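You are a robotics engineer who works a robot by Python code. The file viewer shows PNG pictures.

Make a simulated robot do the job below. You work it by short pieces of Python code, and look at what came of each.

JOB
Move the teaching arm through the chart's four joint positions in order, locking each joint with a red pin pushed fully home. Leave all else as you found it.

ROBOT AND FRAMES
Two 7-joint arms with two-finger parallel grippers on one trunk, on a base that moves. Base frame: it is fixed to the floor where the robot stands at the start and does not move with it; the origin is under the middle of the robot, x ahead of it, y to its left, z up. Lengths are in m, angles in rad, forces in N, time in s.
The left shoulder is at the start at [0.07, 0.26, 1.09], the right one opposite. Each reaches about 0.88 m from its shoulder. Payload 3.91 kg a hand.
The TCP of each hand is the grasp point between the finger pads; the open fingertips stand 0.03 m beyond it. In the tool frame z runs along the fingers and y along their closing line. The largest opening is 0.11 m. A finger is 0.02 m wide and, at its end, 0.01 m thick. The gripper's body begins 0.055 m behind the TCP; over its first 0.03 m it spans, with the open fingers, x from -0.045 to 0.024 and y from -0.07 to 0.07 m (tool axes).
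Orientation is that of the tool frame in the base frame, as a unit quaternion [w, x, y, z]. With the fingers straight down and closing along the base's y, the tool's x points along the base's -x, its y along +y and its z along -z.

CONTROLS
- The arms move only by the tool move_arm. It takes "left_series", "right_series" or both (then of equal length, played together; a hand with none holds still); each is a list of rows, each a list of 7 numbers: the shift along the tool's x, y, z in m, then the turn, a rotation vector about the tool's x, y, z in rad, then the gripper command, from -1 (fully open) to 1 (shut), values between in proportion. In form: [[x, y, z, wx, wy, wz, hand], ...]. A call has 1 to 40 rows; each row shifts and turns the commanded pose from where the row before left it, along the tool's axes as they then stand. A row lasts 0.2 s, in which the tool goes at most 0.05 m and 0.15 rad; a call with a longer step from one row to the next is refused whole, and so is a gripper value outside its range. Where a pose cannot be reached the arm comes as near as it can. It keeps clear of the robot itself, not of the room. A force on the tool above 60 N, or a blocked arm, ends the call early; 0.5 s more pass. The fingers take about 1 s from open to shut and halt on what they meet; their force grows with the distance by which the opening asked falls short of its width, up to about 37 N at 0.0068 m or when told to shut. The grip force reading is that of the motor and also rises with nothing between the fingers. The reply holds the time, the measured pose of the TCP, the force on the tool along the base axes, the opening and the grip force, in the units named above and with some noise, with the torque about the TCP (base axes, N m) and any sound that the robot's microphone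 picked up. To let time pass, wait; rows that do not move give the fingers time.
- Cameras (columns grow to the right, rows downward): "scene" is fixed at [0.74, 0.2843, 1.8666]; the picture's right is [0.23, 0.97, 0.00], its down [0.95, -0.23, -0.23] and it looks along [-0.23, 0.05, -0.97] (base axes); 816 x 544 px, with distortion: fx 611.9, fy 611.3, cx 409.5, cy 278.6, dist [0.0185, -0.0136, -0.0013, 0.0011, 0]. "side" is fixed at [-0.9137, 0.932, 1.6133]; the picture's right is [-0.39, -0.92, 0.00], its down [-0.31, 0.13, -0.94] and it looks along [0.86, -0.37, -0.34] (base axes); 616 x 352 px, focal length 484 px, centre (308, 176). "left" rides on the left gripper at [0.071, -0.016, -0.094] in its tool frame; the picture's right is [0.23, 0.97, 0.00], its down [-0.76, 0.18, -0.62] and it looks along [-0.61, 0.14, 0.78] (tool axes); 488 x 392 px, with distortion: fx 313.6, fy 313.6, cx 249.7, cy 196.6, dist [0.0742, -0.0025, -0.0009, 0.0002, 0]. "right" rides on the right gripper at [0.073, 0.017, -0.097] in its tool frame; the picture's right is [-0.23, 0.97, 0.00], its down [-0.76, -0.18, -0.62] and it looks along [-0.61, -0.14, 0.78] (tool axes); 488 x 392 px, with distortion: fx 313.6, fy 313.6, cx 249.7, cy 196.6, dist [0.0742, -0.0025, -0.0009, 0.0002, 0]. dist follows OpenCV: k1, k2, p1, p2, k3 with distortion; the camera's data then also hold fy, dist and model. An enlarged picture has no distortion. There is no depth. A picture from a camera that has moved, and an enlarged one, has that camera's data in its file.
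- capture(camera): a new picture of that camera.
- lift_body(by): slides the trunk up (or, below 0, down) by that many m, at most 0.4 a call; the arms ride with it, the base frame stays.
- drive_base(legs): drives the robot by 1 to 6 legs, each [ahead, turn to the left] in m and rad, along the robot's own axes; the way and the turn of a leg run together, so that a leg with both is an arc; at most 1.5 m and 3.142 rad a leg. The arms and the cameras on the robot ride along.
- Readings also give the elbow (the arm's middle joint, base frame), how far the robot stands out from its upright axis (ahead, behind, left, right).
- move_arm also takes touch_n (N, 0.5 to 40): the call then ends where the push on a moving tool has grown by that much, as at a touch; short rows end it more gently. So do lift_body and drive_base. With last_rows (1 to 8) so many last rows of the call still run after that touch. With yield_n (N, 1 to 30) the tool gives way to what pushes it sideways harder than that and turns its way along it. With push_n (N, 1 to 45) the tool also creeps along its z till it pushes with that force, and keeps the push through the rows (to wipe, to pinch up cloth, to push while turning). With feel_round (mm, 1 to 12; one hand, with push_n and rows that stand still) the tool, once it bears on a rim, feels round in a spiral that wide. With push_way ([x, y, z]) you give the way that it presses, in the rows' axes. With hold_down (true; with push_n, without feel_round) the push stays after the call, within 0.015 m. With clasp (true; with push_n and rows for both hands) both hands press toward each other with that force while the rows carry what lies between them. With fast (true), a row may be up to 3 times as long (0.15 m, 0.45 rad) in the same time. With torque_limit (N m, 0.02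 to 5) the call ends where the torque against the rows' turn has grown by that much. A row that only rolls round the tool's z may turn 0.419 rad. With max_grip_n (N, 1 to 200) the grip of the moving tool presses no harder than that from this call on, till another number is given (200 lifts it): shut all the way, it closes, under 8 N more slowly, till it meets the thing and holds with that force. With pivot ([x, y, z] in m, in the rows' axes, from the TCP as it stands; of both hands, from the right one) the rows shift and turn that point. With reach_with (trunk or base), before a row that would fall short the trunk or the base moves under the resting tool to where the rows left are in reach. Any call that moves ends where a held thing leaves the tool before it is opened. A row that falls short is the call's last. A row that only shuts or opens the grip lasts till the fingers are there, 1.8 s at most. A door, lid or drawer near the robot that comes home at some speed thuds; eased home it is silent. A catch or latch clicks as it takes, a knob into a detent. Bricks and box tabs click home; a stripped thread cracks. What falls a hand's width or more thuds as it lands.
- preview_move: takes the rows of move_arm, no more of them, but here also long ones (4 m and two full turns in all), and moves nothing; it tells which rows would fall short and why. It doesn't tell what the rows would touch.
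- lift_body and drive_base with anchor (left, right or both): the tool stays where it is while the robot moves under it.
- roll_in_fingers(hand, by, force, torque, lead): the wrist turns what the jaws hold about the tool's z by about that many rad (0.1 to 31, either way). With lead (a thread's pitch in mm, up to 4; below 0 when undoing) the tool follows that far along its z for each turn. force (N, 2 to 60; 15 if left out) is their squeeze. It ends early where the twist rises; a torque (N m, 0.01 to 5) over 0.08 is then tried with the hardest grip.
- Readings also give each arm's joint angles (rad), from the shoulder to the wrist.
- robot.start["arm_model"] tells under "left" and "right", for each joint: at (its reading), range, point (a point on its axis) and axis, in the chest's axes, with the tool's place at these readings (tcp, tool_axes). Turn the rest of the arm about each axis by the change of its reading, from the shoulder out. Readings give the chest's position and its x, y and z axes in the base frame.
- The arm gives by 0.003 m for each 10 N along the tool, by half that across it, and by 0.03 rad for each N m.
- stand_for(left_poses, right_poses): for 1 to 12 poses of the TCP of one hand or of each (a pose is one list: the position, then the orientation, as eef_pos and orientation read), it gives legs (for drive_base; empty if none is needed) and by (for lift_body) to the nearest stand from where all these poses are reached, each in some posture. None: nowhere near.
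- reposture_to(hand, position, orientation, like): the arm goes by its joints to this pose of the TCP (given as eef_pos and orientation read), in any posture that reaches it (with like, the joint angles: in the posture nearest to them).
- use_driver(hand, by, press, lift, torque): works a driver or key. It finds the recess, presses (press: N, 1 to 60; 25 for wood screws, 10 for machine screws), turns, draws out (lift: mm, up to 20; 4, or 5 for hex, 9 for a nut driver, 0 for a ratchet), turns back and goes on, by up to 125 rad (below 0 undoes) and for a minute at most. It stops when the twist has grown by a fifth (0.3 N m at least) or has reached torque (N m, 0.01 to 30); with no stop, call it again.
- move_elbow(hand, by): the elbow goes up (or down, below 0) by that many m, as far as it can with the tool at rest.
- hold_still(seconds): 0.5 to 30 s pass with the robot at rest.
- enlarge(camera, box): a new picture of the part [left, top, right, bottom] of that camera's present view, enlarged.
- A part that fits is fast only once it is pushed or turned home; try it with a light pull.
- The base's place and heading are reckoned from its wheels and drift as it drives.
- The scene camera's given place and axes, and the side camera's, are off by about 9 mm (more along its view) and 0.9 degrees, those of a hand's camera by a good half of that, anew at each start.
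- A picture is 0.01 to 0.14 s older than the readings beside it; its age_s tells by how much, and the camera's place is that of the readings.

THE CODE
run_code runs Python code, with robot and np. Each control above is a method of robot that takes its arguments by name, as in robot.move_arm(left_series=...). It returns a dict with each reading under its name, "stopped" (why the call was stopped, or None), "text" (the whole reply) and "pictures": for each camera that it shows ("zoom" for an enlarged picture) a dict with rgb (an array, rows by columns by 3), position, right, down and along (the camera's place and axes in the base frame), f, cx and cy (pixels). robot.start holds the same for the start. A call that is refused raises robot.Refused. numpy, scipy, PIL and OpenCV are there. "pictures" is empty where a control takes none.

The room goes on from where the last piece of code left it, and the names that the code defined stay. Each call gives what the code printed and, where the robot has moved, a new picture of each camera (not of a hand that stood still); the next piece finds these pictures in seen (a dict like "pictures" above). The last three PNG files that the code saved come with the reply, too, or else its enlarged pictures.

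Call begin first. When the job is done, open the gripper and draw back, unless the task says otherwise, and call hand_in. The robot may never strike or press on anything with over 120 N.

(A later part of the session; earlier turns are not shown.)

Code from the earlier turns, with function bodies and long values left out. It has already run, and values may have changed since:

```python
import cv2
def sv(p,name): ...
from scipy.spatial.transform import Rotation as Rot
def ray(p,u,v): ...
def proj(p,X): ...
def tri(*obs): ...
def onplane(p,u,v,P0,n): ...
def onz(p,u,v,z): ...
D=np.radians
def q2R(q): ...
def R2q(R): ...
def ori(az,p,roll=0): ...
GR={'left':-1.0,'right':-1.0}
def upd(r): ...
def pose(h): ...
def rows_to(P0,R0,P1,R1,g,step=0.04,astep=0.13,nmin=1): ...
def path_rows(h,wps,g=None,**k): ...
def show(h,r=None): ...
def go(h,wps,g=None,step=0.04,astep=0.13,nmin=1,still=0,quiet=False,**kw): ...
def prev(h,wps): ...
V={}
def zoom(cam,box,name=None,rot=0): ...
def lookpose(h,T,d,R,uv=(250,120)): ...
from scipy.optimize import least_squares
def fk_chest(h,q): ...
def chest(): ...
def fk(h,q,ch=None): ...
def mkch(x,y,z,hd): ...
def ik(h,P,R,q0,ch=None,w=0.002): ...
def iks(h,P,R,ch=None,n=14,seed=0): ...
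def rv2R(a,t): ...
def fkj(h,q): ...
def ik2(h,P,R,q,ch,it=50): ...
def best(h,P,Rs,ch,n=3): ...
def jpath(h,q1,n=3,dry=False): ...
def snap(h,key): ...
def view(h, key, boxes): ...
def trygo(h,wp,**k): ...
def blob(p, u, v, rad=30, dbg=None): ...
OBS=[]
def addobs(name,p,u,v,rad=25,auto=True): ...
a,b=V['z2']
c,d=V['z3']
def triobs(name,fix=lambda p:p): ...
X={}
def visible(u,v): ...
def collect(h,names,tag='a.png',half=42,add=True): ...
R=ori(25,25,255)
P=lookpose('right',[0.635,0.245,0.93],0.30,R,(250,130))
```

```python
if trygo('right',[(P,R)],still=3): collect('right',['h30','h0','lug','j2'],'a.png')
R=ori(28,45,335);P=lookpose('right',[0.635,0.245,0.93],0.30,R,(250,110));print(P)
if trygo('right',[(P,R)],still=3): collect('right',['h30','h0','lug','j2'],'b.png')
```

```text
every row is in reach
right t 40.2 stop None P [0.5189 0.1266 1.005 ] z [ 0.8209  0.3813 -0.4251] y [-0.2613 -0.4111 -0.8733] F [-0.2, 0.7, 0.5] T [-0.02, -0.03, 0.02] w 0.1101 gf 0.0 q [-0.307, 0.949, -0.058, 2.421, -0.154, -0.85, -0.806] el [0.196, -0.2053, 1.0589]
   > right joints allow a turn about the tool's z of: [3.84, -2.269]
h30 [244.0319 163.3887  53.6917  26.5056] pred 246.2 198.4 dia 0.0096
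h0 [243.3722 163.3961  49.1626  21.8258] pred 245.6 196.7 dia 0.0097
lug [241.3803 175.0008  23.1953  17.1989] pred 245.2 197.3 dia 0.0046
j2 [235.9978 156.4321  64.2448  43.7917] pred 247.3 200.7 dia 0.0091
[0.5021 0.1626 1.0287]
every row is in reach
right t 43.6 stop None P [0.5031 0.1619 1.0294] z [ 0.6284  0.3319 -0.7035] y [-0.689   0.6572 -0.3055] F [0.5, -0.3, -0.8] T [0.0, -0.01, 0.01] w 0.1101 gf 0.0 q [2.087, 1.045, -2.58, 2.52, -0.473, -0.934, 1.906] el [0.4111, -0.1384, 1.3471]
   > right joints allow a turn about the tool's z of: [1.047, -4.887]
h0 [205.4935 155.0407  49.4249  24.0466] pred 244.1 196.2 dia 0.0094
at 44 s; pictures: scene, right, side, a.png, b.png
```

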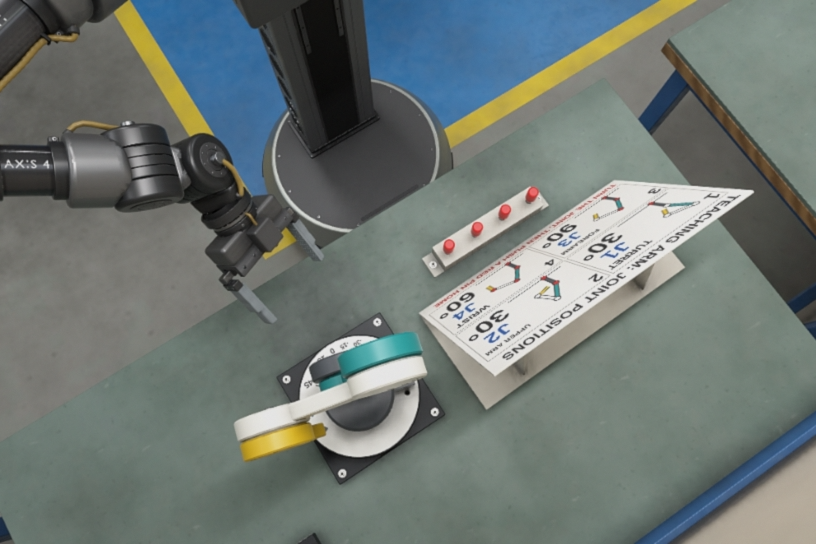

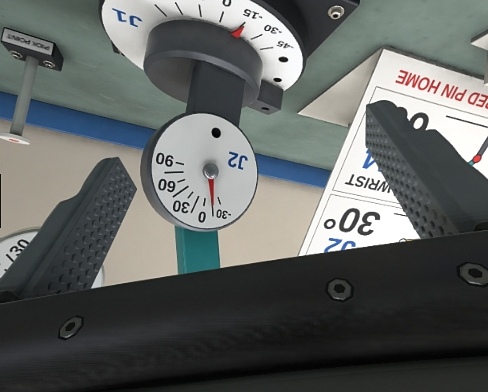

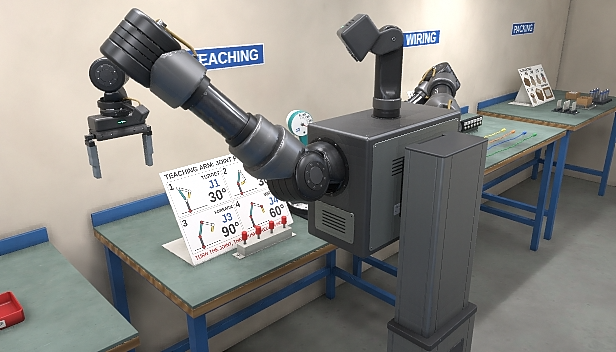

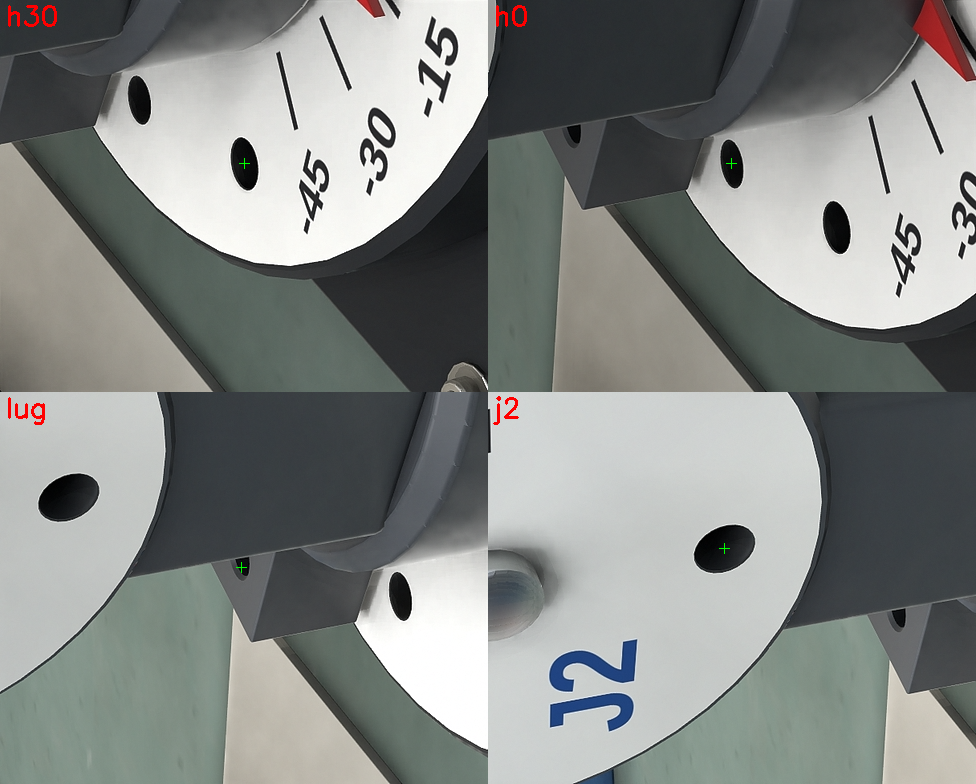

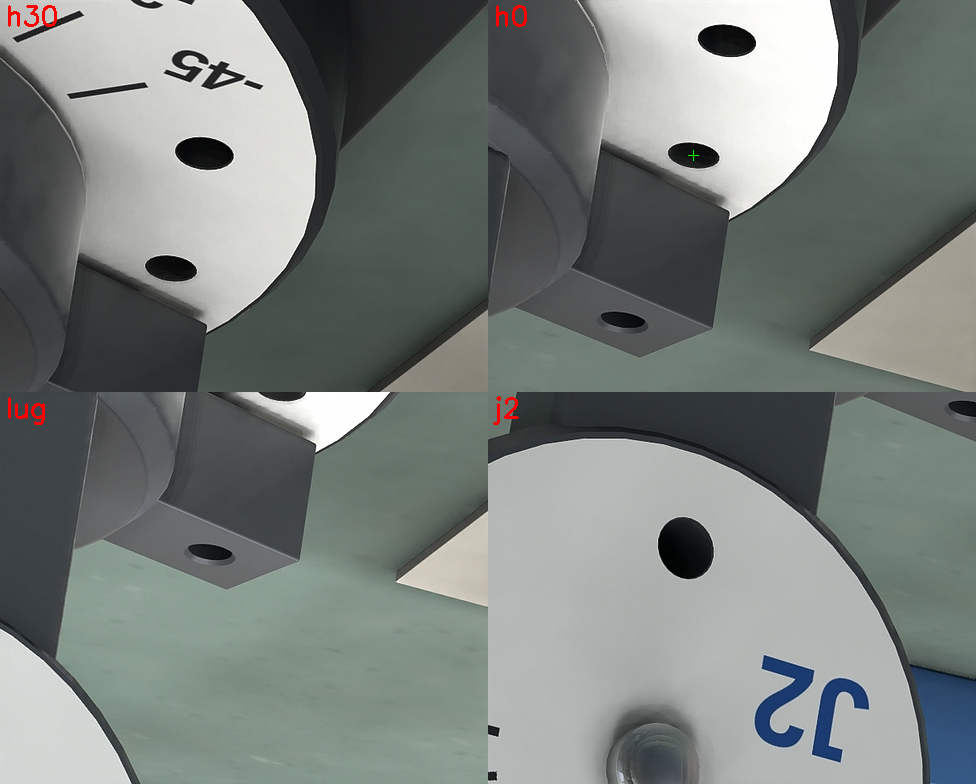

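```python
CAL={'right':np.zeros(6),'left':np.zeros(6)}
def fixp(p,c):
    Rc=np.stack([p['right'],p['down'],p['along']],1);U,_,Vt=np.linalg.svd(Rc);Rc=U@Vt
    q=dict(p);q['position']=np.array(p['position'])+Rc@c[:3];Rn=Rc@Rot.from_rotvec(c[3:]).as_matrix()
    q['right'],q['down'],q['along']=Rn.T;return q
def fx(p,h='right'): return fixp(p,CAL[h])
def bundle(names,verbose=True):
    ob=[o for o in OBS if o[0] in names]
    def f(x):
        res=[]
        for n,p,b in ob:
            Xn=x[6+3*names.index(n):9+3*names.index(n)];q=fixp(p,x[:6])
            res+=list((proj(q,Xn)[0]-b[:2])/p['f']*np.linalg.norm(Xn-p['position'])/0.0003)
        return np.r_[res,x[:3]/0.005,x[3:6]/0.009]
    s=least_squares(f,np.r_[CAL['right'],np.concatenate([X[n] for n in names])],loss='soft_l1',x_scale=0.001)
    CAL['right']=s.x[:6];sd=np.sqrt(np.diag(np.linalg.inv(s.jac.T@s.jac)))
    for i,n in enumerate(names): X[n]=s.x[6+3*i:9+3*i];print(n,X[n],sd[6+3*i:9+3*i])
    print('cal',s.x[:6],sd[:6]);print('res mm',(s.fun[:-6]*0.3).round(2))
def collect(h,names,tag='a.png',half=42,add=True):
    p=fx(robot.capture(camera=h)['pictures'][h],h);tiles=[];out={}
    for n in names:
        u,v=proj(p,X[n])[0]
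        if not visible(u,v): continue
        u0=int(np.clip(u-half,0,488-2*half));v0=int(np.clip(v-half*0.8,0,392-1.6*half))
        z=dict(robot.enlarge(camera=h,box=[u0,v0,u0+2*half,v0+int(1.6*half)])['pictures']['zoom'])
        uu,vv=proj(fx(z,h),X[n])[0];rad=0.0105*z['f']/np.linalg.norm(X[n]-z['position'])
        b=blob(z,uu,vv,rad*(0.75 if n=='lug' else 1.0));im=z['rgb'].copy()
        if b is not None:
            dia=b[2]/z['f']*np.linalg.norm(X[n]-z['position'])
            print(n,b,'pred',round(uu,1),round(vv,1),'dia',round(dia,4))
            if 0.008<dia<0.011:
                out[n]=(z,b)
                if add: OBS.append((n,z,b))
            cv2.drawMarker(im,(int(round(b[0])),int(round(b[1]))),(0,255,0),cv2.MARKER_CROSS,10,1)
        cv2.putText(im,n,(5,25),0,0.9,(255,0,0),2);tiles.append(im)
    if tiles and tag:
        while len(tiles)%2: tiles.append(tiles[0]*0)
        sv(np.vstack([np.hstack(tiles[i:i+2]) for i in range(0,len(tiles),2)]),tag)
    return out
NM=['h30','h0','lug','j2']
bundle(NM)
collect('right',['h30','lug','j2'],'a.png')
bundle(NM)
```

```text
h30 [0.6211 0.2666 0.8817] [0.001  0.0012 0.0015]
h0 [0.6531 0.2882 0.8822] [0.0013 0.0014 0.0013]
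lug [0.6726 0.2934 0.9071] [0.0016 0.0016 0.0012]
j2 [0.6291 0.2141 0.967 ] [0.0007 0.0007 0.0006]
cal [ 0.0066  0.0001  0.0008 -0.0044 -0.0032 -0.0064] [0.0011 0.0013 0.0017 0.0037 0.0034 0.0047]
res mm [-0.19  0.13 -0.02  0.06 -0.23 -0.08 -0.38  0.11  0.15 -0.03  0.29 -0.15  0.27  0.02  0.14  0.11  0.07 -0.09 -0.07  0.01 -0.04  0.01  0.04  0.03 -0.29 -0.5
  0.18  0.13]
h30 [245.1084 198.4835  58.6487  32.152 ] pred 245.4 197.4 dia 0.0103
lug [245.4489 194.3904  47.0501  14.9175] pred 249.4 195.3 dia 0.0094
j2 [249.2121 201.667   63.3003  54.0795] pred 244.0 198.0 dia 0.0093
h30 [0.6211 0.2664 0.882 ] [0.0008 0.0009 0.0011]
h0 [0.6532 0.2881 0.8822] [0.0011 0.0012 0.0011]
lug [0.672  0.2922 0.9075] [0.0014 0.0013 0.001 ]
j2 [0.6291 0.2145 0.9671] [0.0006 0.0006 0.0004]
cal [ 0.0054 -0.0005  0.0011 -0.0056  0.0001 -0.0065] [0.0008 0.0009 0.0017 0.0026 0.0027 0.0044]
res mm [-0.27  0.1  -0.17  0.04 -0.13  0.03 -0.58  0.03  0.34 -0.01  0.41 -0.06  0.65 -0.13  0.13  0.25  0.09 -0.08 -0.05 -0.11 -0.08  0.03  0.03 -0.05 -0.21 -0.11
  0.11  0.14  0.02  0.01  0.18  0.08 -0.25 -0.13]
at 44 s; pictures: a.png
```

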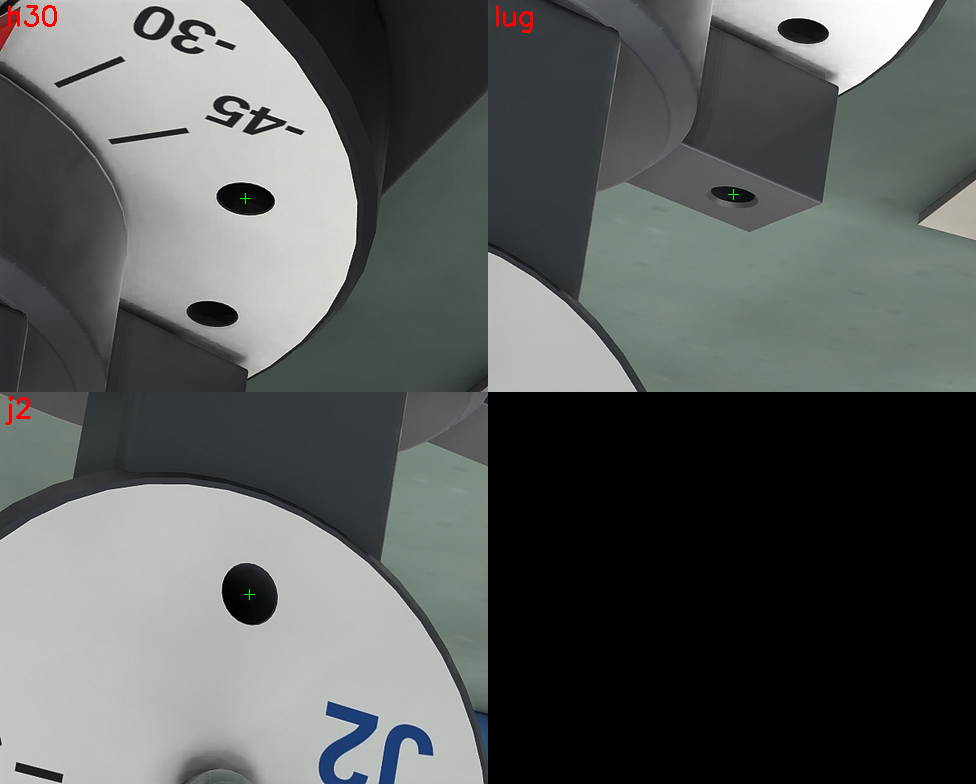

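```python
X['bNL'],e=triobs('bNL',fx);print(X['bNL'],e);X['hub2'],e=triobs('hub2',fx);print(X['hub2'],e)
a=fx(V['z2'][0]);X['bNR']=onz(a,430,305,X['bNL'][2]);X['bFR']=onz(a,435,58,X['bNL'][2]);print(X['bNR'],X['bFR'],(X['bNL']+X['bFR'])/2)
def rect(p,C,ex,ey,half,n=800):
    s=np.linspace(-half,half,n);gx,gy=np.meshgrid(s,-s);Pts=np.array(C)+gx[...,None]*np.array(ex)+gy[...,None]*np.array(ey)
    Rc=np.stack([p['right'],p['down'],p['along']],1);c=(Pts-p['position'])@Rc;x=c[...,0]/c[...,2];y=c[...,1]/c[...,2]
    if p.get('dist') is not None:
        k1,k2,p1,p2,k3=p['dist'];r2=x*x+y*y;k=1+k1*r2+k2*r2*r2;x,y=x*k+2*p1*x*y+p2*(r2+2*x*x),y*k+p1*(r2+2*y*y)+2*p2*x*y
    return cv2.remap(p['rgb'],(x*p['f']+p['cx']).astype(np.float32),(y*p.get('fy',p['f'])+p['cy']).astype(np.float32),cv2.INTER_CUBIC)
def grid(im,half,st=0.01):
    im=im.copy();n=im.shape[0];ov=im.copy()
    for k in range(-int(half/st),int(half/st)+1):
        x=int(round((n-1)/2+k*st/half*(n-1)/2));col=(255,0,255) if k%5==0 else (0,200,255)
        cv2.line(ov,(x,0),(x,n),col,1);cv2.line(ov,(0,x),(n,x),col,1)
    return cv2.addWeighted(im,0.65,ov,0.35,0)
C1=(X['bNL']+X['bFR'])/2;C1[2]=0.882
def az2(a): return np.array([np.cos(D(a)),np.sin(D(a)),0])
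for n in ('h30','h0','lug','j2'):
    d=X[n]-C1;print(n,np.hypot(*d[:2]),np.degrees(np.arctan2(d[1],d[0])))
d=X['bNL']-X['bNR'];print(np.degrees(np.arctan2(d[1],d[0]))-90);d=X['bFR']-X['bNR'];print(np.degrees(np.arctan2(d[1],d[0])))
sv(grid(rect(a,C1,az2(-71),az2(19),0.11),0.11),'a.png')
Z=np.array([0,0,1.])
sv(grid(rect(fx(V['r1']),X['j2']+[0,0,0.13]+0.02*az2(4),az2(-86),Z,0.18),0.18),'b.png')
```

```text
[0.5697 0.2711 0.8626] [0.0006 0.0006]
[0.6259 0.2139 1.0002] [0.0003 0.0003]
[0.627  0.1081 0.8626] [0.7896 0.1647 0.8626] [0.6796 0.2179 0.8626]
h30 0.07602024885759803 140.36324396183983
h0 0.07506876474574502 110.62182809966657
lug 0.07474067871954436 95.88684020474183
j2 0.05062251508733854 -176.20618704499478
19.367765129787315
19.187925203480084
at 44 s; pictures: a.png, b.png
```

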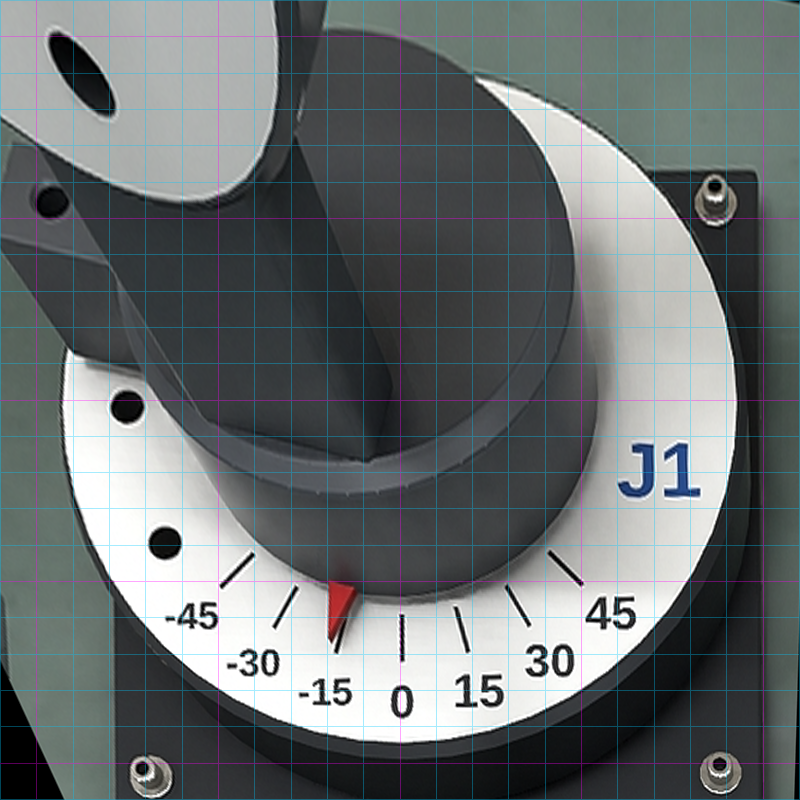

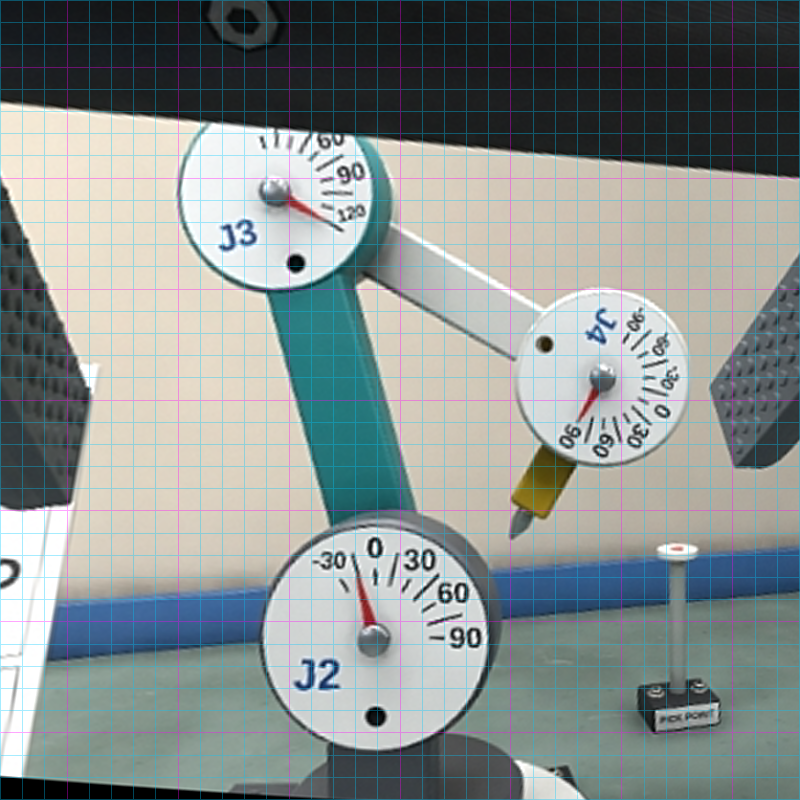

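```python
C1=np.array([0.6793,0.2182,0.882]);A0=19.8
def postpose(j1,back=0.055,z=0.937,p=10):
    return np.r_[(C1-back*az2(A0+j1))[:2],z],ori(A0+j1,p,180)
ch=chest()
for j1,bk in [(-15,0.12),(-15,0.055),(0,0.055),(30,0.055),(30,0.12)]:
    P,R=postpose(j1,bk);print(j1,P,best('right',P,[R],ch,6))
wp=[([0.52,0.13,1.0],ori(25,22,255)),([0.53,0.15,0.98],ori(18,8,195)),postpose(-15,0.12,0.95),postpose(-15),postpose(0),postpose(15),postpose(30)]
r=prev('right',wp)
```

```text
-15 [0.5597 0.2082 0.937 ] (np.float64(0.05), 0, array([ 1.26,  0.64, -2.14,  2.08, -0.93, -1.96, -0.05]), array([0.48, 0.  , 1.16]))
-15 [0.6245 0.2136 0.937 ] (np.float64(0.25), 0, array([ 1.42,  0.52, -2.31,  1.89, -1.04, -1.76,  0.22]), array([0.5 , 0.05, 1.2 ]))
0 [0.6276 0.1996 0.937 ] (np.float64(0.52), 0, array([ 0.31,  0.84, -1.02,  1.91,  0.74, -0.58, -2.48]), array([ 0.31, -0.12,  1.02]))
30 [0.6438 0.1762 0.937 ] (np.float64(0.82), 0, array([ 0.66,  1.11, -1.39,  1.69,  0.42,  0.05, -2.02]), array([ 0.35, -0.17,  1.12]))
30 [0.6018 0.1265 0.937 ] (np.float64(0.73), 0, array([ 0.48,  1.24, -1.31,  1.78,  0.49,  0.11, -2.05]), array([ 0.32, -0.2 ,  1.14]))
right hand would fall short: row 20 (row 20: joint 5, 7 at its end (1 is at the shoulder); short by 0.012 m and 0.052 rad; another posture of the arm reaches the last pose; with reach_with the robot looks for a place from which the rows are in reach)
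at 44 s; pictures: scene, side
```

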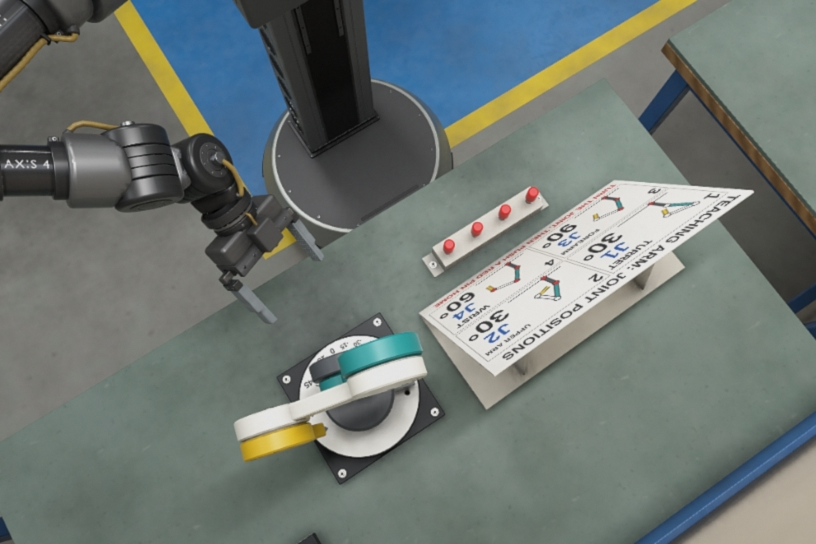

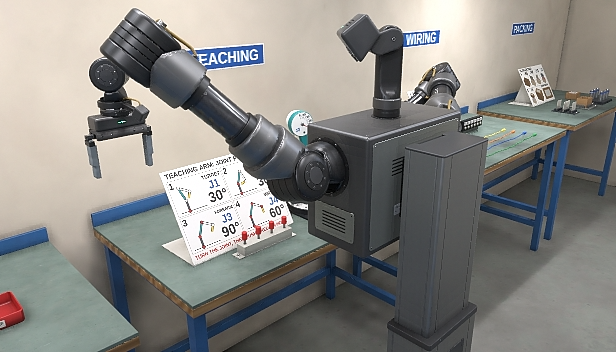

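```python
Ppre,_=postpose(-15,0.115,0.95)
wp=[([0.52,0.13,1.0],ori(25,22,255)),([0.53,0.15,0.98],ori(18,8,195)),(Ppre+[0,-0.008,0],ori(13,9,184))]
r=prev('right',wp+[postpose(-15),postpose(0),postpose(15),postpose(30)])
if 'every row' in r['text']:
    go('right',wp,still=3)
    collect('right',['h30','h0','lug','j2'],'a.png')
```

```text
every row is in reach
right t 49.1 stop None P [0.5633 0.2009 0.9501] z [ 0.9614  0.2244 -0.1591] y [ 0.2152 -0.9738 -0.0731] F [-0.5, -0.1, -0.1] T [-0.01, 0.0, -0.03] w 0.1101 gf 0.1 q [0.286, 0.759, -1.203, 2.079, 1.222, -0.634, -2.784] el [0.2937, -0.0966, 0.9996]
   > right joints allow a turn about the tool's z of: [5.934, -0.175]
h30 [246.0686 199.6661  76.2589  49.9213] pred 243.3 198.8 dia 0.0096
h0 [245.3401 204.4388  68.2408  40.0444] pred 243.7 201.7 dia 0.0097
lug [248.3908 201.5261  64.4633  29.0331] pred 245.6 198.6 dia 0.0091
j2 [258.1578 195.9637 108.5545  96.3235] pred 249.8 196.1 dia 0.0099
at 49 s; pictures: scene, right, side, a.png
```

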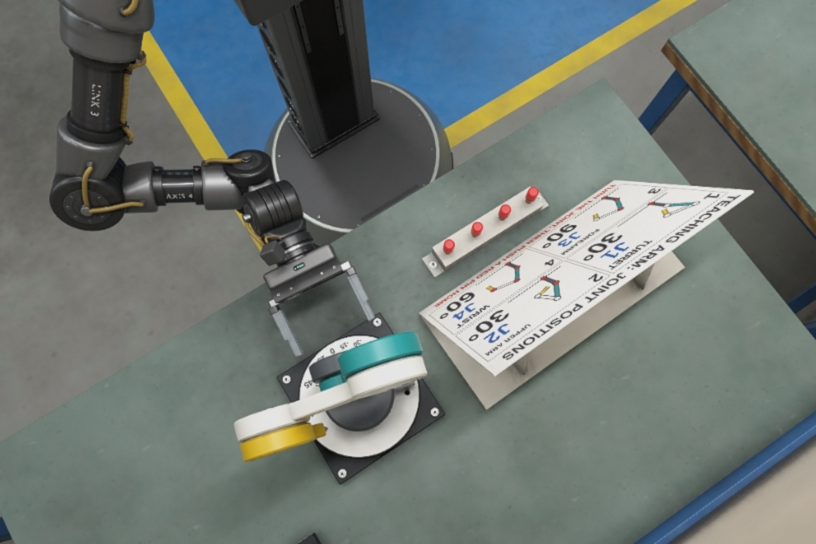

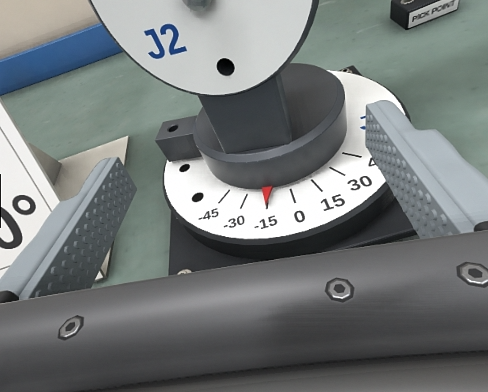

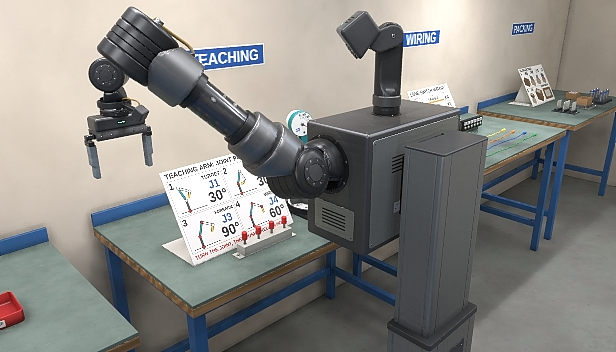

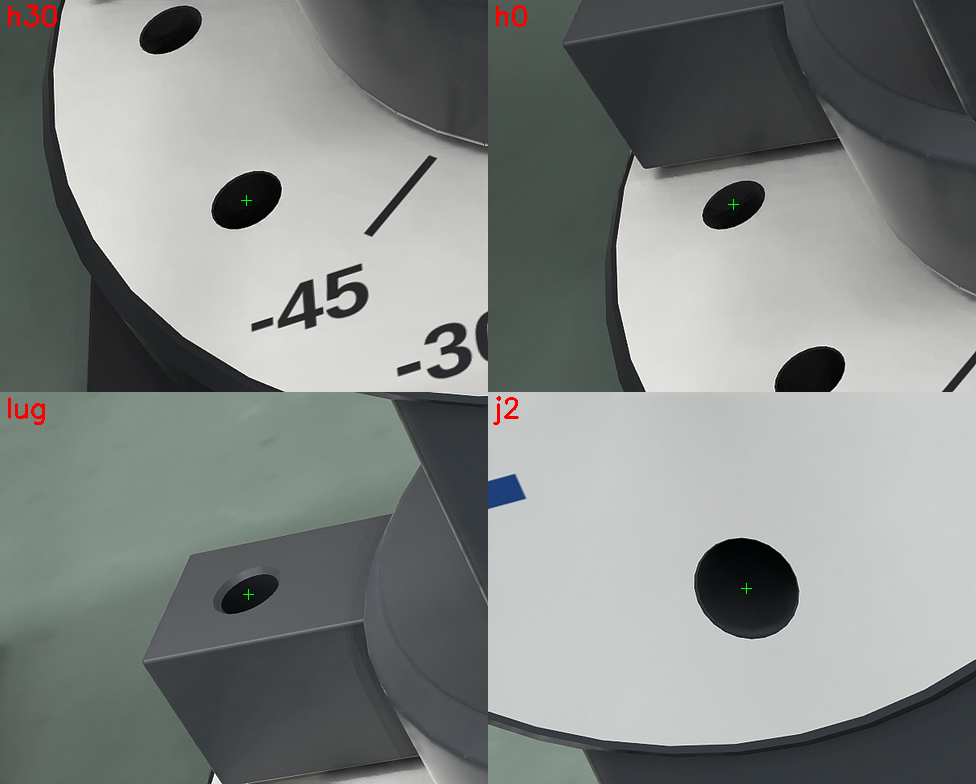

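```python
bundle(NM)
p=fx(robot.capture(camera='right')['pictures']['right'])
Cc=np.r_[(C1-0.048*az2(A0-15))[:2],0.94]
sv(grid(rect(p,Cc,az2(A0-15-90),Z,0.07,600),0.07),'a.png')
def grip(h,g,n=1,**k):
    GR[h]=g;r=upd(robot.move_arm(**{h+'_series':[[0,0,0,0,0,0,g]]*n},**k));show(h);return r
def gw(w): return float(np.clip(1-2*w/0.11,-1,1))
grip('right',gw(0.075))
P,R=postpose(-15)
go('right',[(P-0.03*R[:,2],R),(P,R)],step=0.01,astep=0.05,touch_n=6,still=2)
```

```text
h30 [0.621  0.2662 0.8821] [0.0006 0.0007 0.0009]
h0 [0.653  0.288  0.8823] [0.0009 0.001  0.001 ]
lug [0.6716 0.2919 0.9076] [0.0013 0.0012 0.001 ]
j2 [0.6288 0.2141 0.9674] [0.0004 0.0004 0.0003]
cal [ 0.0048 -0.0008  0.0008 -0.0068  0.0019 -0.0062] [0.0006 0.0007 0.0015 0.0017 0.0024 0.004 ]
res mm [-0.24  0.08 -0.25  0.06 -0.21  0.11 -0.4   0.04  0.54 -0.01  0.52 -0.02  0.77 -0.09  0.43  0.15  0.06 -0.08  0.05 -0.   -0.06  0.03  0.06 -0.01 -0.17 -0.02
  0.12  0.06  0.03  0.02  0.13 -0.04 -0.31  0.04 -0.01 -0.01  0.01 -0.23 -0.08 -0.23 -0.18  0.06]
right t 49.9 stop None P [0.5633 0.2007 0.95  ] z [ 0.9611  0.2256 -0.1592] y [ 0.2167 -0.9736 -0.0718] F [-0.6, -0.7, -0.6] T [-0.03, 0.02, 0.0] w 0.0749 gf 0.0 q [0.286, 0.761, -1.203, 2.079, 1.222, -0.634, -2.782] el [0.2941, -0.0959, 0.9977]
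   > right joints allow a turn about the tool's z of: [5.934, -0.175]
right t 53.0 stop None P [0.6246 0.2143 0.9365] z [ 0.9803  0.0839 -0.179 ] y [ 0.085  -0.9964 -0.002 ] F [1.1, 0.0, 0.3] T [-0.01, 0.01, -0.01] w 0.0749 gf 0.2 q [0.368, 0.616, -1.098, 1.857, 1.18, -0.726, -2.831] el [0.3137, -0.0443, 0.9809]
   > right joints allow a turn about the tool's z of: [6.283, -0.175]
at 53 s; pictures: scene, right, side, a.png
```

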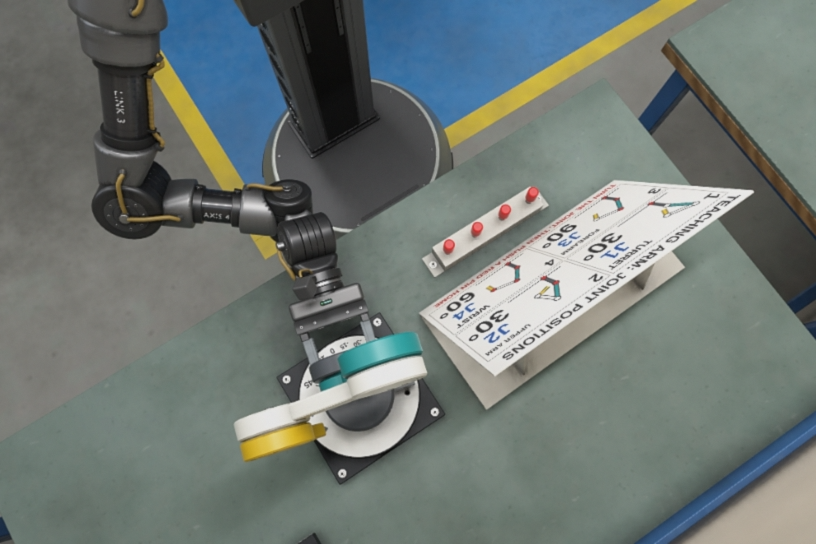

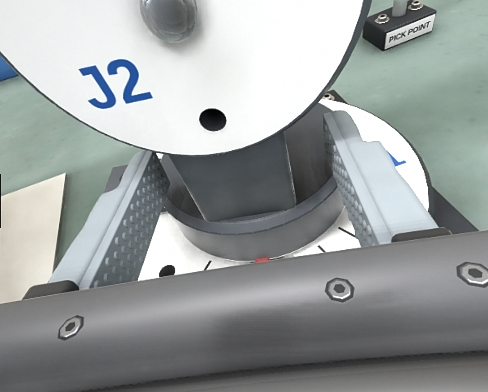

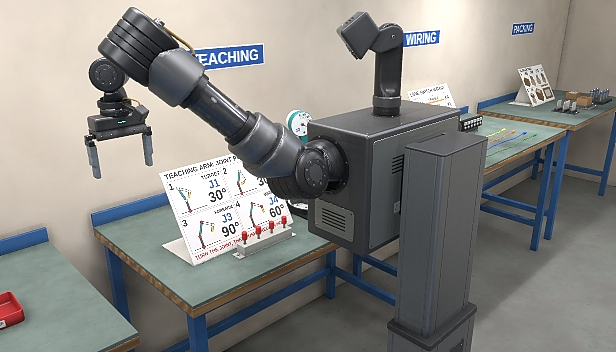

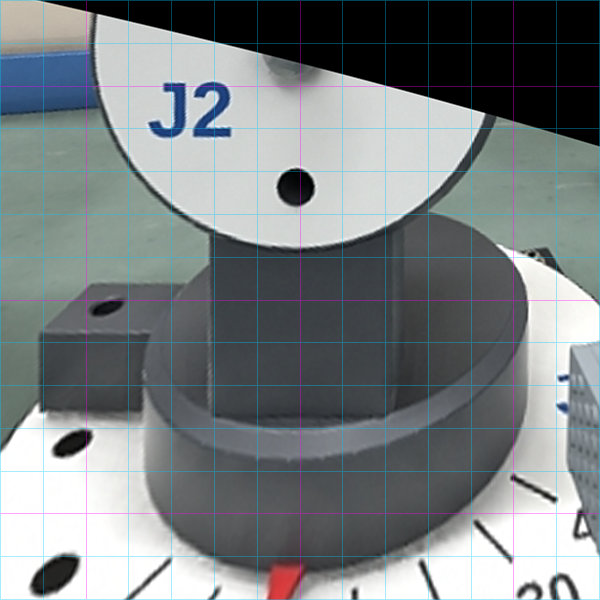

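```python
grip('right',1.0,n=2)
def arc(h,C,axis,deg,stepdeg=2.0,still=2,**kw):
    P,R=pose(h);axis=np.array(axis,float);n=int(np.ceil(abs(deg)/stepdeg));wp=[]
    for i in range(1,n+1):
        Q=Rot.from_rotvec(axis*D(deg)*i/n).as_matrix();wp.append((C+Q@(P-C),Q@R))
    return go(h,wp,still=still,**kw)
def azel(h):
    z=pose(h)[1][:,2];return np.degrees(np.arctan2(z[1],z[0])).round(2),np.degrees(-np.arcsin(z[2])).round(2)
print(azel('right'))
r=arc('right',C1,Z,10,touch_n=30);print(azel('right'))
```

```text
right t 54.2 stop None P [0.6264 0.2166 0.9363] z [ 0.9823  0.074  -0.172 ] y [ 0.0752 -0.9972  0.0006] F [-0.9, 0.2, 0.2] T [-0.1, -0.11, -0.21] w 0.0439 gf 36.9 q [0.367, 0.606, -1.096, 1.848, 1.194, -0.717, -2.847] el [0.3116, -0.0412, 0.9779]
   > right joints allow a turn about the tool's z of: [6.283, -0.175]
(np.float64(4.31), np.float64(9.91))
right t 56.6 stop None P [0.626  0.2054 0.9363] z [ 0.9545  0.2428 -0.1732] y [ 0.2465 -0.9692 -0.0004] F [0.5, 1.8, -1.0] T [-0.09, -0.05, -0.32] w 0.0439 gf 36.8 q [0.374, 0.777, -1.129, 1.892, 0.941, -0.656, -2.583] el [0.3187, -0.0953, 1.0112]
   > right joints allow a turn about the tool's z of: [6.109, -0.524]
(np.float64(14.27), np.float64(9.97))
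at 57 s; pictures: scene, right, side
```

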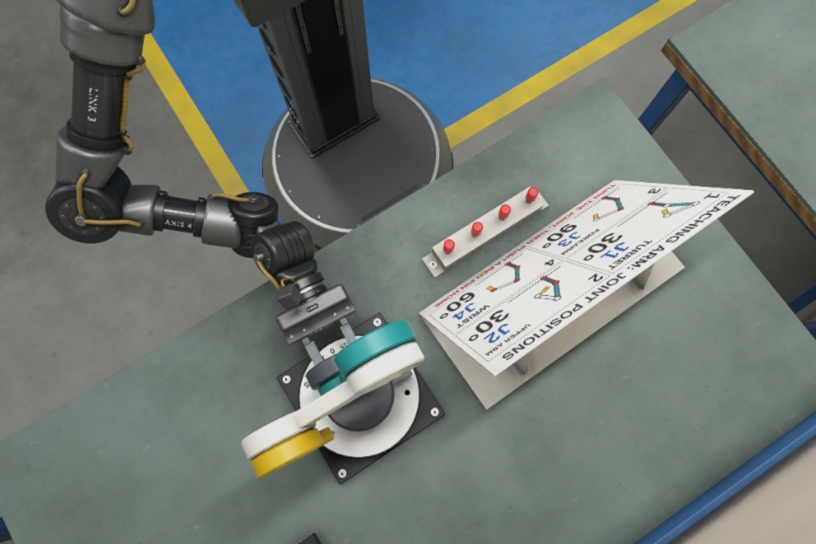

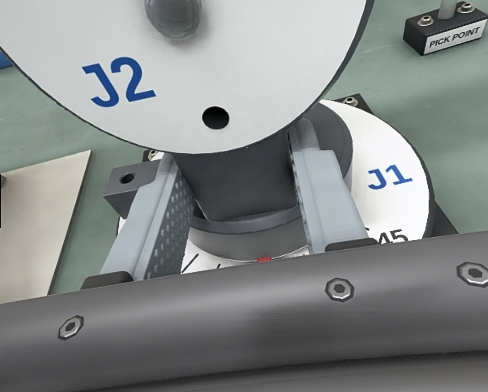

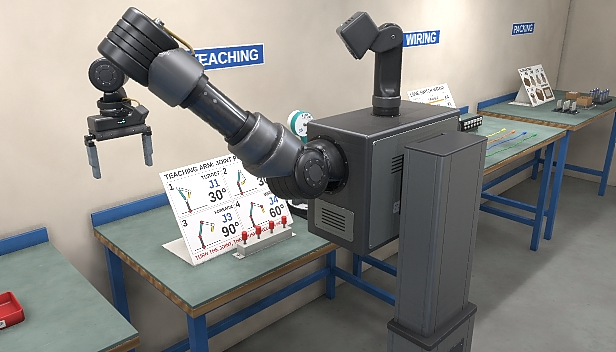

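```python
for d in (12,12):
    r=arc('right',C1,Z,d,touch_n=30);print(azel('right'))
    if r['stopped']: break
else:
    r=arc('right',C1,Z,4.31+45-azel('right')[0],stepdeg=1.2,touch_n=30);print(azel('right'))
```

```text
right t 58.3 stop None P [0.6311 0.1957 0.9356] z [ 0.8827  0.4355 -0.1763] y [ 0.4424 -0.8968 -0.0006] F [0.8, 2.2, -2.8] T [-0.08, -0.27, -0.35] w 0.0439 gf 37.5 q [0.412, 0.942, -1.159, 1.878, 0.667, -0.48, -2.311] el [0.3269, -0.1396, 1.0538]
   > right joints allow a turn about the tool's z of: [5.934, -0.698]
(np.float64(26.26), np.float64(10.15))
right t 60.1 stop None P [0.6369 0.1854 0.9364] z [ 0.7742  0.6071 -0.179 ] y [ 0.6171 -0.7868  0.0007] F [0.0, 1.4, -0.9] T [0.12, 0.07, -0.12] w 0.0439 gf 36.6 q [0.466, 1.045, -1.176, 1.805, 0.471, -0.225, -2.147] el [0.3319, -0.1646, 1.0901]
   > right joints allow a turn about the tool's z of: [5.934, -0.873]
(np.float64(38.1), np.float64(10.31))
right t 62.9 stop None P [0.6437 0.1772 0.9356] z [ 0.6485  0.7397 -0.1797] y [ 0.752  -0.6592  0.0006] F [0.8, 0.6, -1.9] T [-0.04, -0.2, -0.67] w 0.0439 gf 36.6 q [0.527, 1.089, -1.189, 1.7, 0.333, 0.035, -2.072] el [0.3359, -0.1697, 1.1101]
   > right joints allow a turn about the tool's z of: [5.76, -1.047]
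(np.float64(48.76), np.float64(10.35))
at 63 s; pictures: scene, right, side
```

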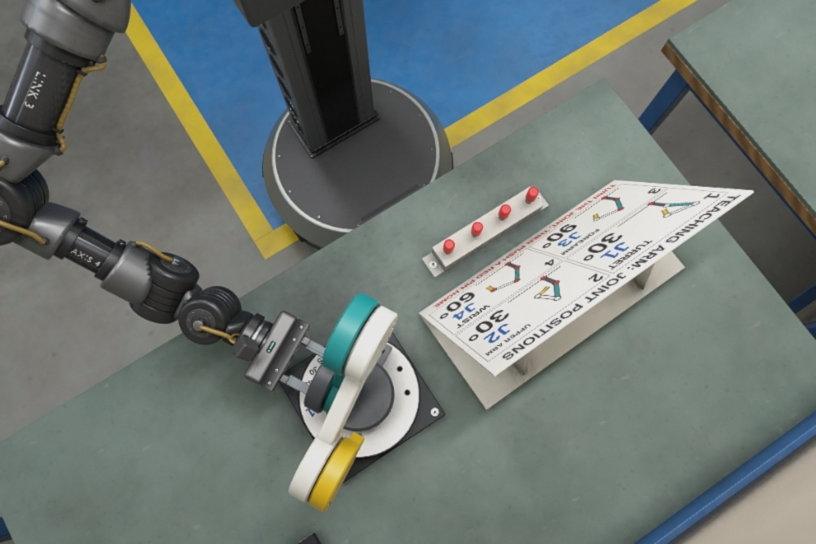

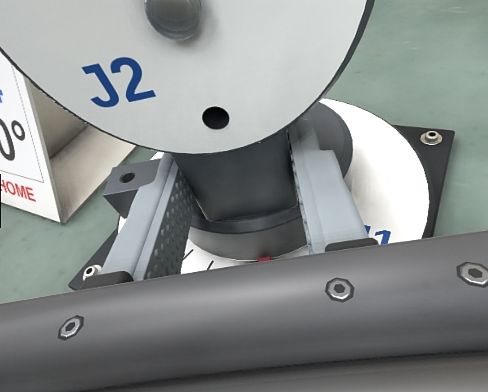

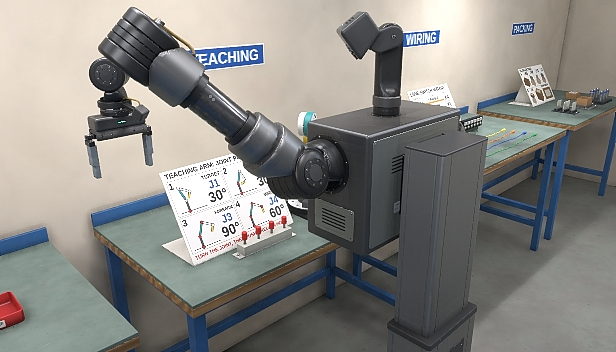

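```python
grip('right',gw(0.075),n=2)
P,R=pose('right')
go('right',[(P-0.07*R[:,2],R)],step=0.02,still=3)
p=fx(robot.capture(camera='right')['pictures']['right'])
u,v=proj(p,C1-0.066*az2(A0+30))[0]
z=fx(zoom('right',[u-60,v-48,u+60,v+48],'a.png'))
sv(grid(rect(z,C1-0.066*az2(A0+30),az2(A0+30-90),az2(A0+30),0.03,600),0.03,0.005),'b.png')
X['lug30']=X['lug'].copy()
def rotz(Xp,deg): return C1+Rot.from_rotvec(Z*D(deg)).as_matrix()@(Xp-C1)
X['lug30']=rotz(X['lug'],45);X['j2b']=rotz(X['j2'],45)
print(X['lug30'],X['j2b'],X['h30'])
o=collect('right',['lug30','j2b'],'c.png')
```

```text
right t 64.6 stop None P [0.6438 0.1779 0.9371] z [ 0.6323  0.7547 -0.1752] y [ 0.7664 -0.6423 -0.0009] F [1.0, 1.1, -0.6] T [0.02, -0.01, 0.03] w 0.0751 gf 0.0 q [0.531, 1.089, -1.19, 1.684, 0.326, 0.07, -2.066] el [0.3396, -0.1698, 1.11]
   > right joints allow a turn about the tool's z of: [5.76, -1.047]
right t 66.1 stop None P [0.599  0.1264 0.9489] z [ 0.6316  0.7549 -0.1765] y [ 0.7668 -0.6419 -0.0016] F [-0.9, -0.7, 0.7] T [-0.01, 0.0, 0.01] w 0.0751 gf 0.1 q [0.403, 1.251, -1.19, 1.815, 0.445, 0.106, -2.059] el [0.3075, -0.2108, 1.1477]
   > right joints allow a turn about the tool's z of: [5.236, -0.873]
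[0.6217 0.2648 0.9076] [0.6465 0.1796 0.9674] [0.621  0.2662 0.8821]
lug30 [252.2002 189.9251  68.3979  30.2818] pred 246.2 197.5 dia 0.0095
j2b [250.1146 191.4687 105.5196 101.172 ] pred 245.8 198.9 dia 0.0097
at 66 s; pictures: scene, right, side, a.png, b.png, c.png
```

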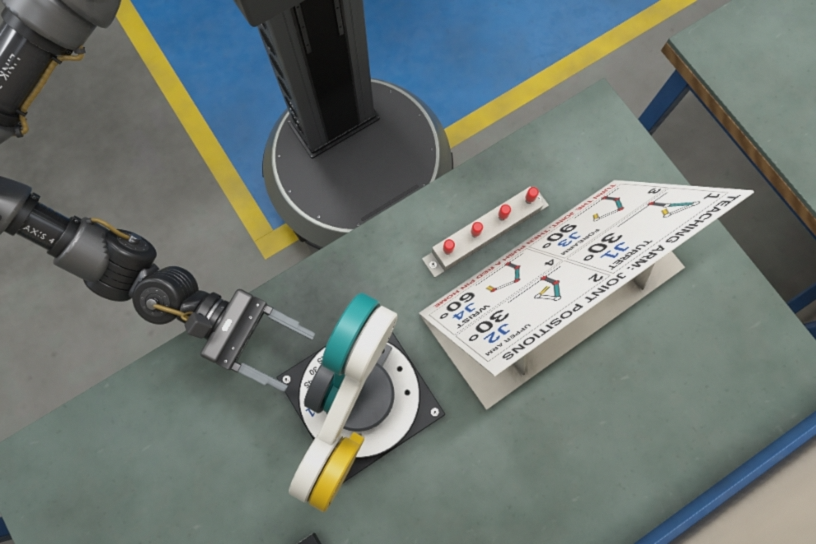

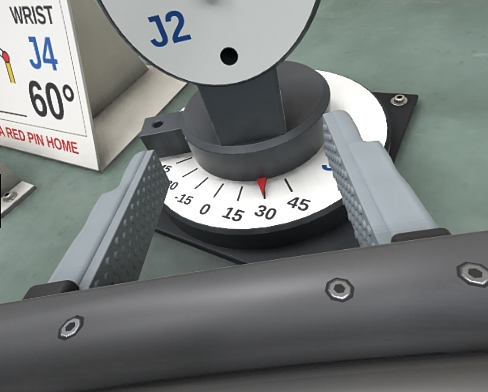

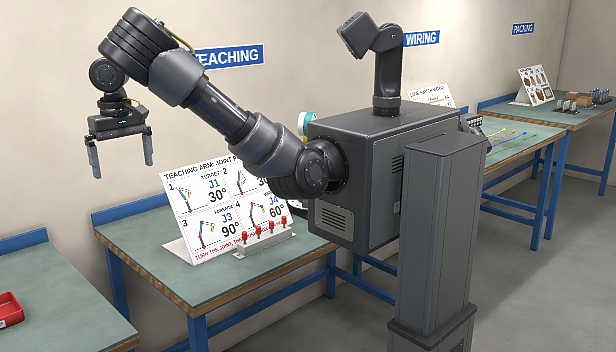

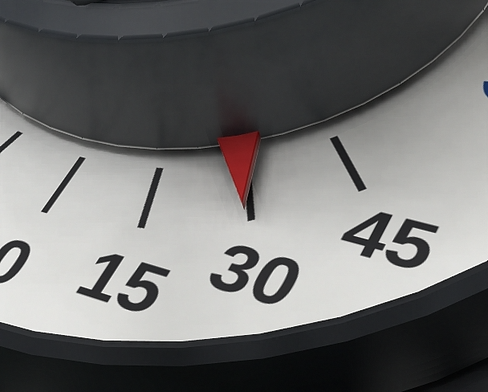

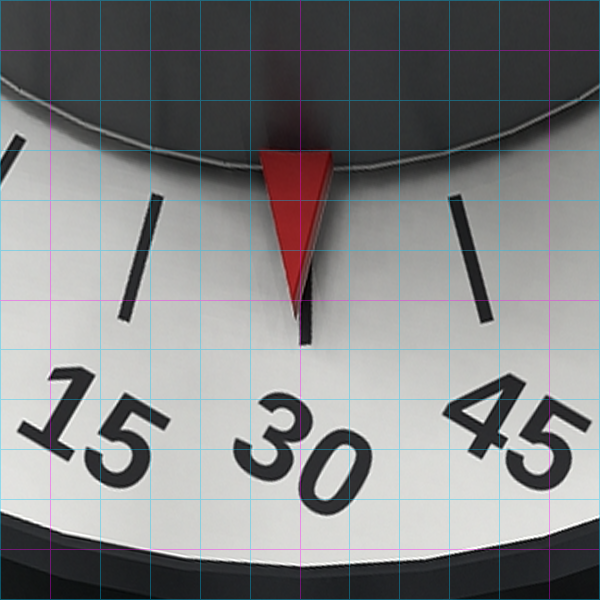

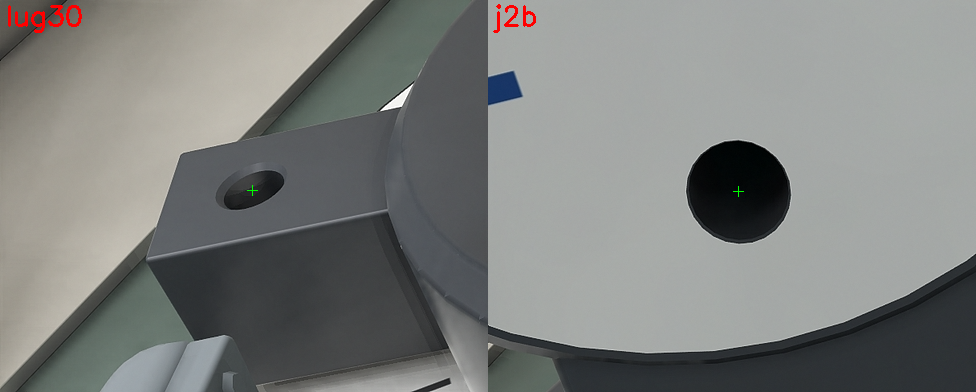

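```python
def scz(box): return dict(robot.enlarge(camera='scene',box=box)['pictures']['zoom'])
BX=[260,430,396,521]
ref=scz(BX);sv(ref,'a.png')
def ycen(p):
    im=p['rgb'].astype(float);m=np.clip((np.minimum(im[...,0],im[...,1])-im[...,2]-30)/30,0,1)*(im[...,0]>im[...,1])
    yy,xx=np.mgrid[:m.shape[0],:m.shape[1]];return np.array([(m*xx).sum(),(m*yy).sum()])/m.sum()
def j1meas():
    p=scz(BX);d=onz(p,*ycen(p),1.13)-np.array([0.675,0.218,0]);return np.degrees(np.arctan2(d[1],d[0])),np.hypot(*d[:2])
a0=j1meas();print(a0,j1meas())
P,R=postpose(29.6);P=np.array([0.6438,0.1779,0.937])
go('right',[(P,R)],step=0.015,touch_n=6,still=1)
grip('right',1.0,n=2);print(azel('right'),j1meas()[0]-a0[0])
for i in range(5):
    e=0.68-(j1meas()[0]-a0[0]);print('err',e)
    if abs(e)<0.15: break
    P,R=pose('right')
    dl=float(np.clip(e,-0.6,0.6));rv=R.T@Z*D(dl);sh=R.T@np.cross(Z*D(dl),P-C1)
    r=upd(robot.move_arm(right_series=[[*map(float,sh),*map(float,rv),1.0]]+[[0,0,0,0,0,0,1.0]]*3));show('right');print(azel('right'))
```

```text
(np.float64(-16.855724095529578), np.float64(0.09909988355521425)) (np.float64(-16.854466104221956), np.float64(0.09909926602348361))
right t 69.4 stop None P [0.6453 0.1768 0.9372] z [ 0.6406  0.748  -0.1734] y [ 0.7595 -0.6506 -0.0007] F [-1.1, 0.4, -0.5] T [-0.03, -0.01, 0.01] w 0.0751 gf 0.1 q [0.539, 1.089, -1.204, 1.682, 0.339, 0.061, -2.061] el [0.3393, -0.1694, 1.1125]
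   > right joints allow a turn about the tool's z of: [5.76, -1.047]
right t 70.5 stop None P [0.6447 0.1755 0.9381] z [ 0.6432  0.7461 -0.1721] y [ 0.7574 -0.6529  0.0002] F [-1.6, 0.1, 0.7] T [-0.01, -0.03, -0.15] w 0.0439 gf 36.8 q [0.536, 1.089, -1.204, 1.688, 0.344, 0.052, -2.065] el [0.3379, -0.1681, 1.1122]
   > right joints allow a turn about the tool's z of: [5.76, -1.047]
(np.float64(49.24), np.float64(9.91)) 0.009969986749691628
err 0.6707370238514055
right t 71.4 stop None P [0.6451 0.1752 0.938 ] z [ 0.6406  0.748  -0.1734] y [ 0.7595 -0.6506 -0.0007] F [-3.6, 2.8, -1.2] T [0.01, -0.02, -0.31] w 0.0439 gf 36.7 q [0.538, 1.089, -1.204, 1.682, 0.339, 0.063, -2.063] el [0.3416, -0.1687, 1.1111]
   > right joints allow a turn about the tool's z of: [5.76, -1.047]
(np.float64(49.42), np.float64(9.98))
err 0.22549367981903534
right t 72.3 stop None P [0.6451 0.1752 0.938 ] z [ 0.6397  0.7487 -0.1739] y [ 0.7604 -0.6495  0.0005] F [-2.3, 2.1, 0.4] T [-0.04, -0.06, -0.32] w 0.0439 gf 36.2 q [0.538, 1.089, -1.204, 1.681, 0.339, 0.066, -2.063] el [0.3416, -0.1687, 1.1111]
   > right joints allow a turn about the tool's z of: [5.76, -1.047]
(np.float64(49.49), np.float64(10.01))
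err 0.11069481226758915
at 72 s; pictures: scene, right, side, a.png
```

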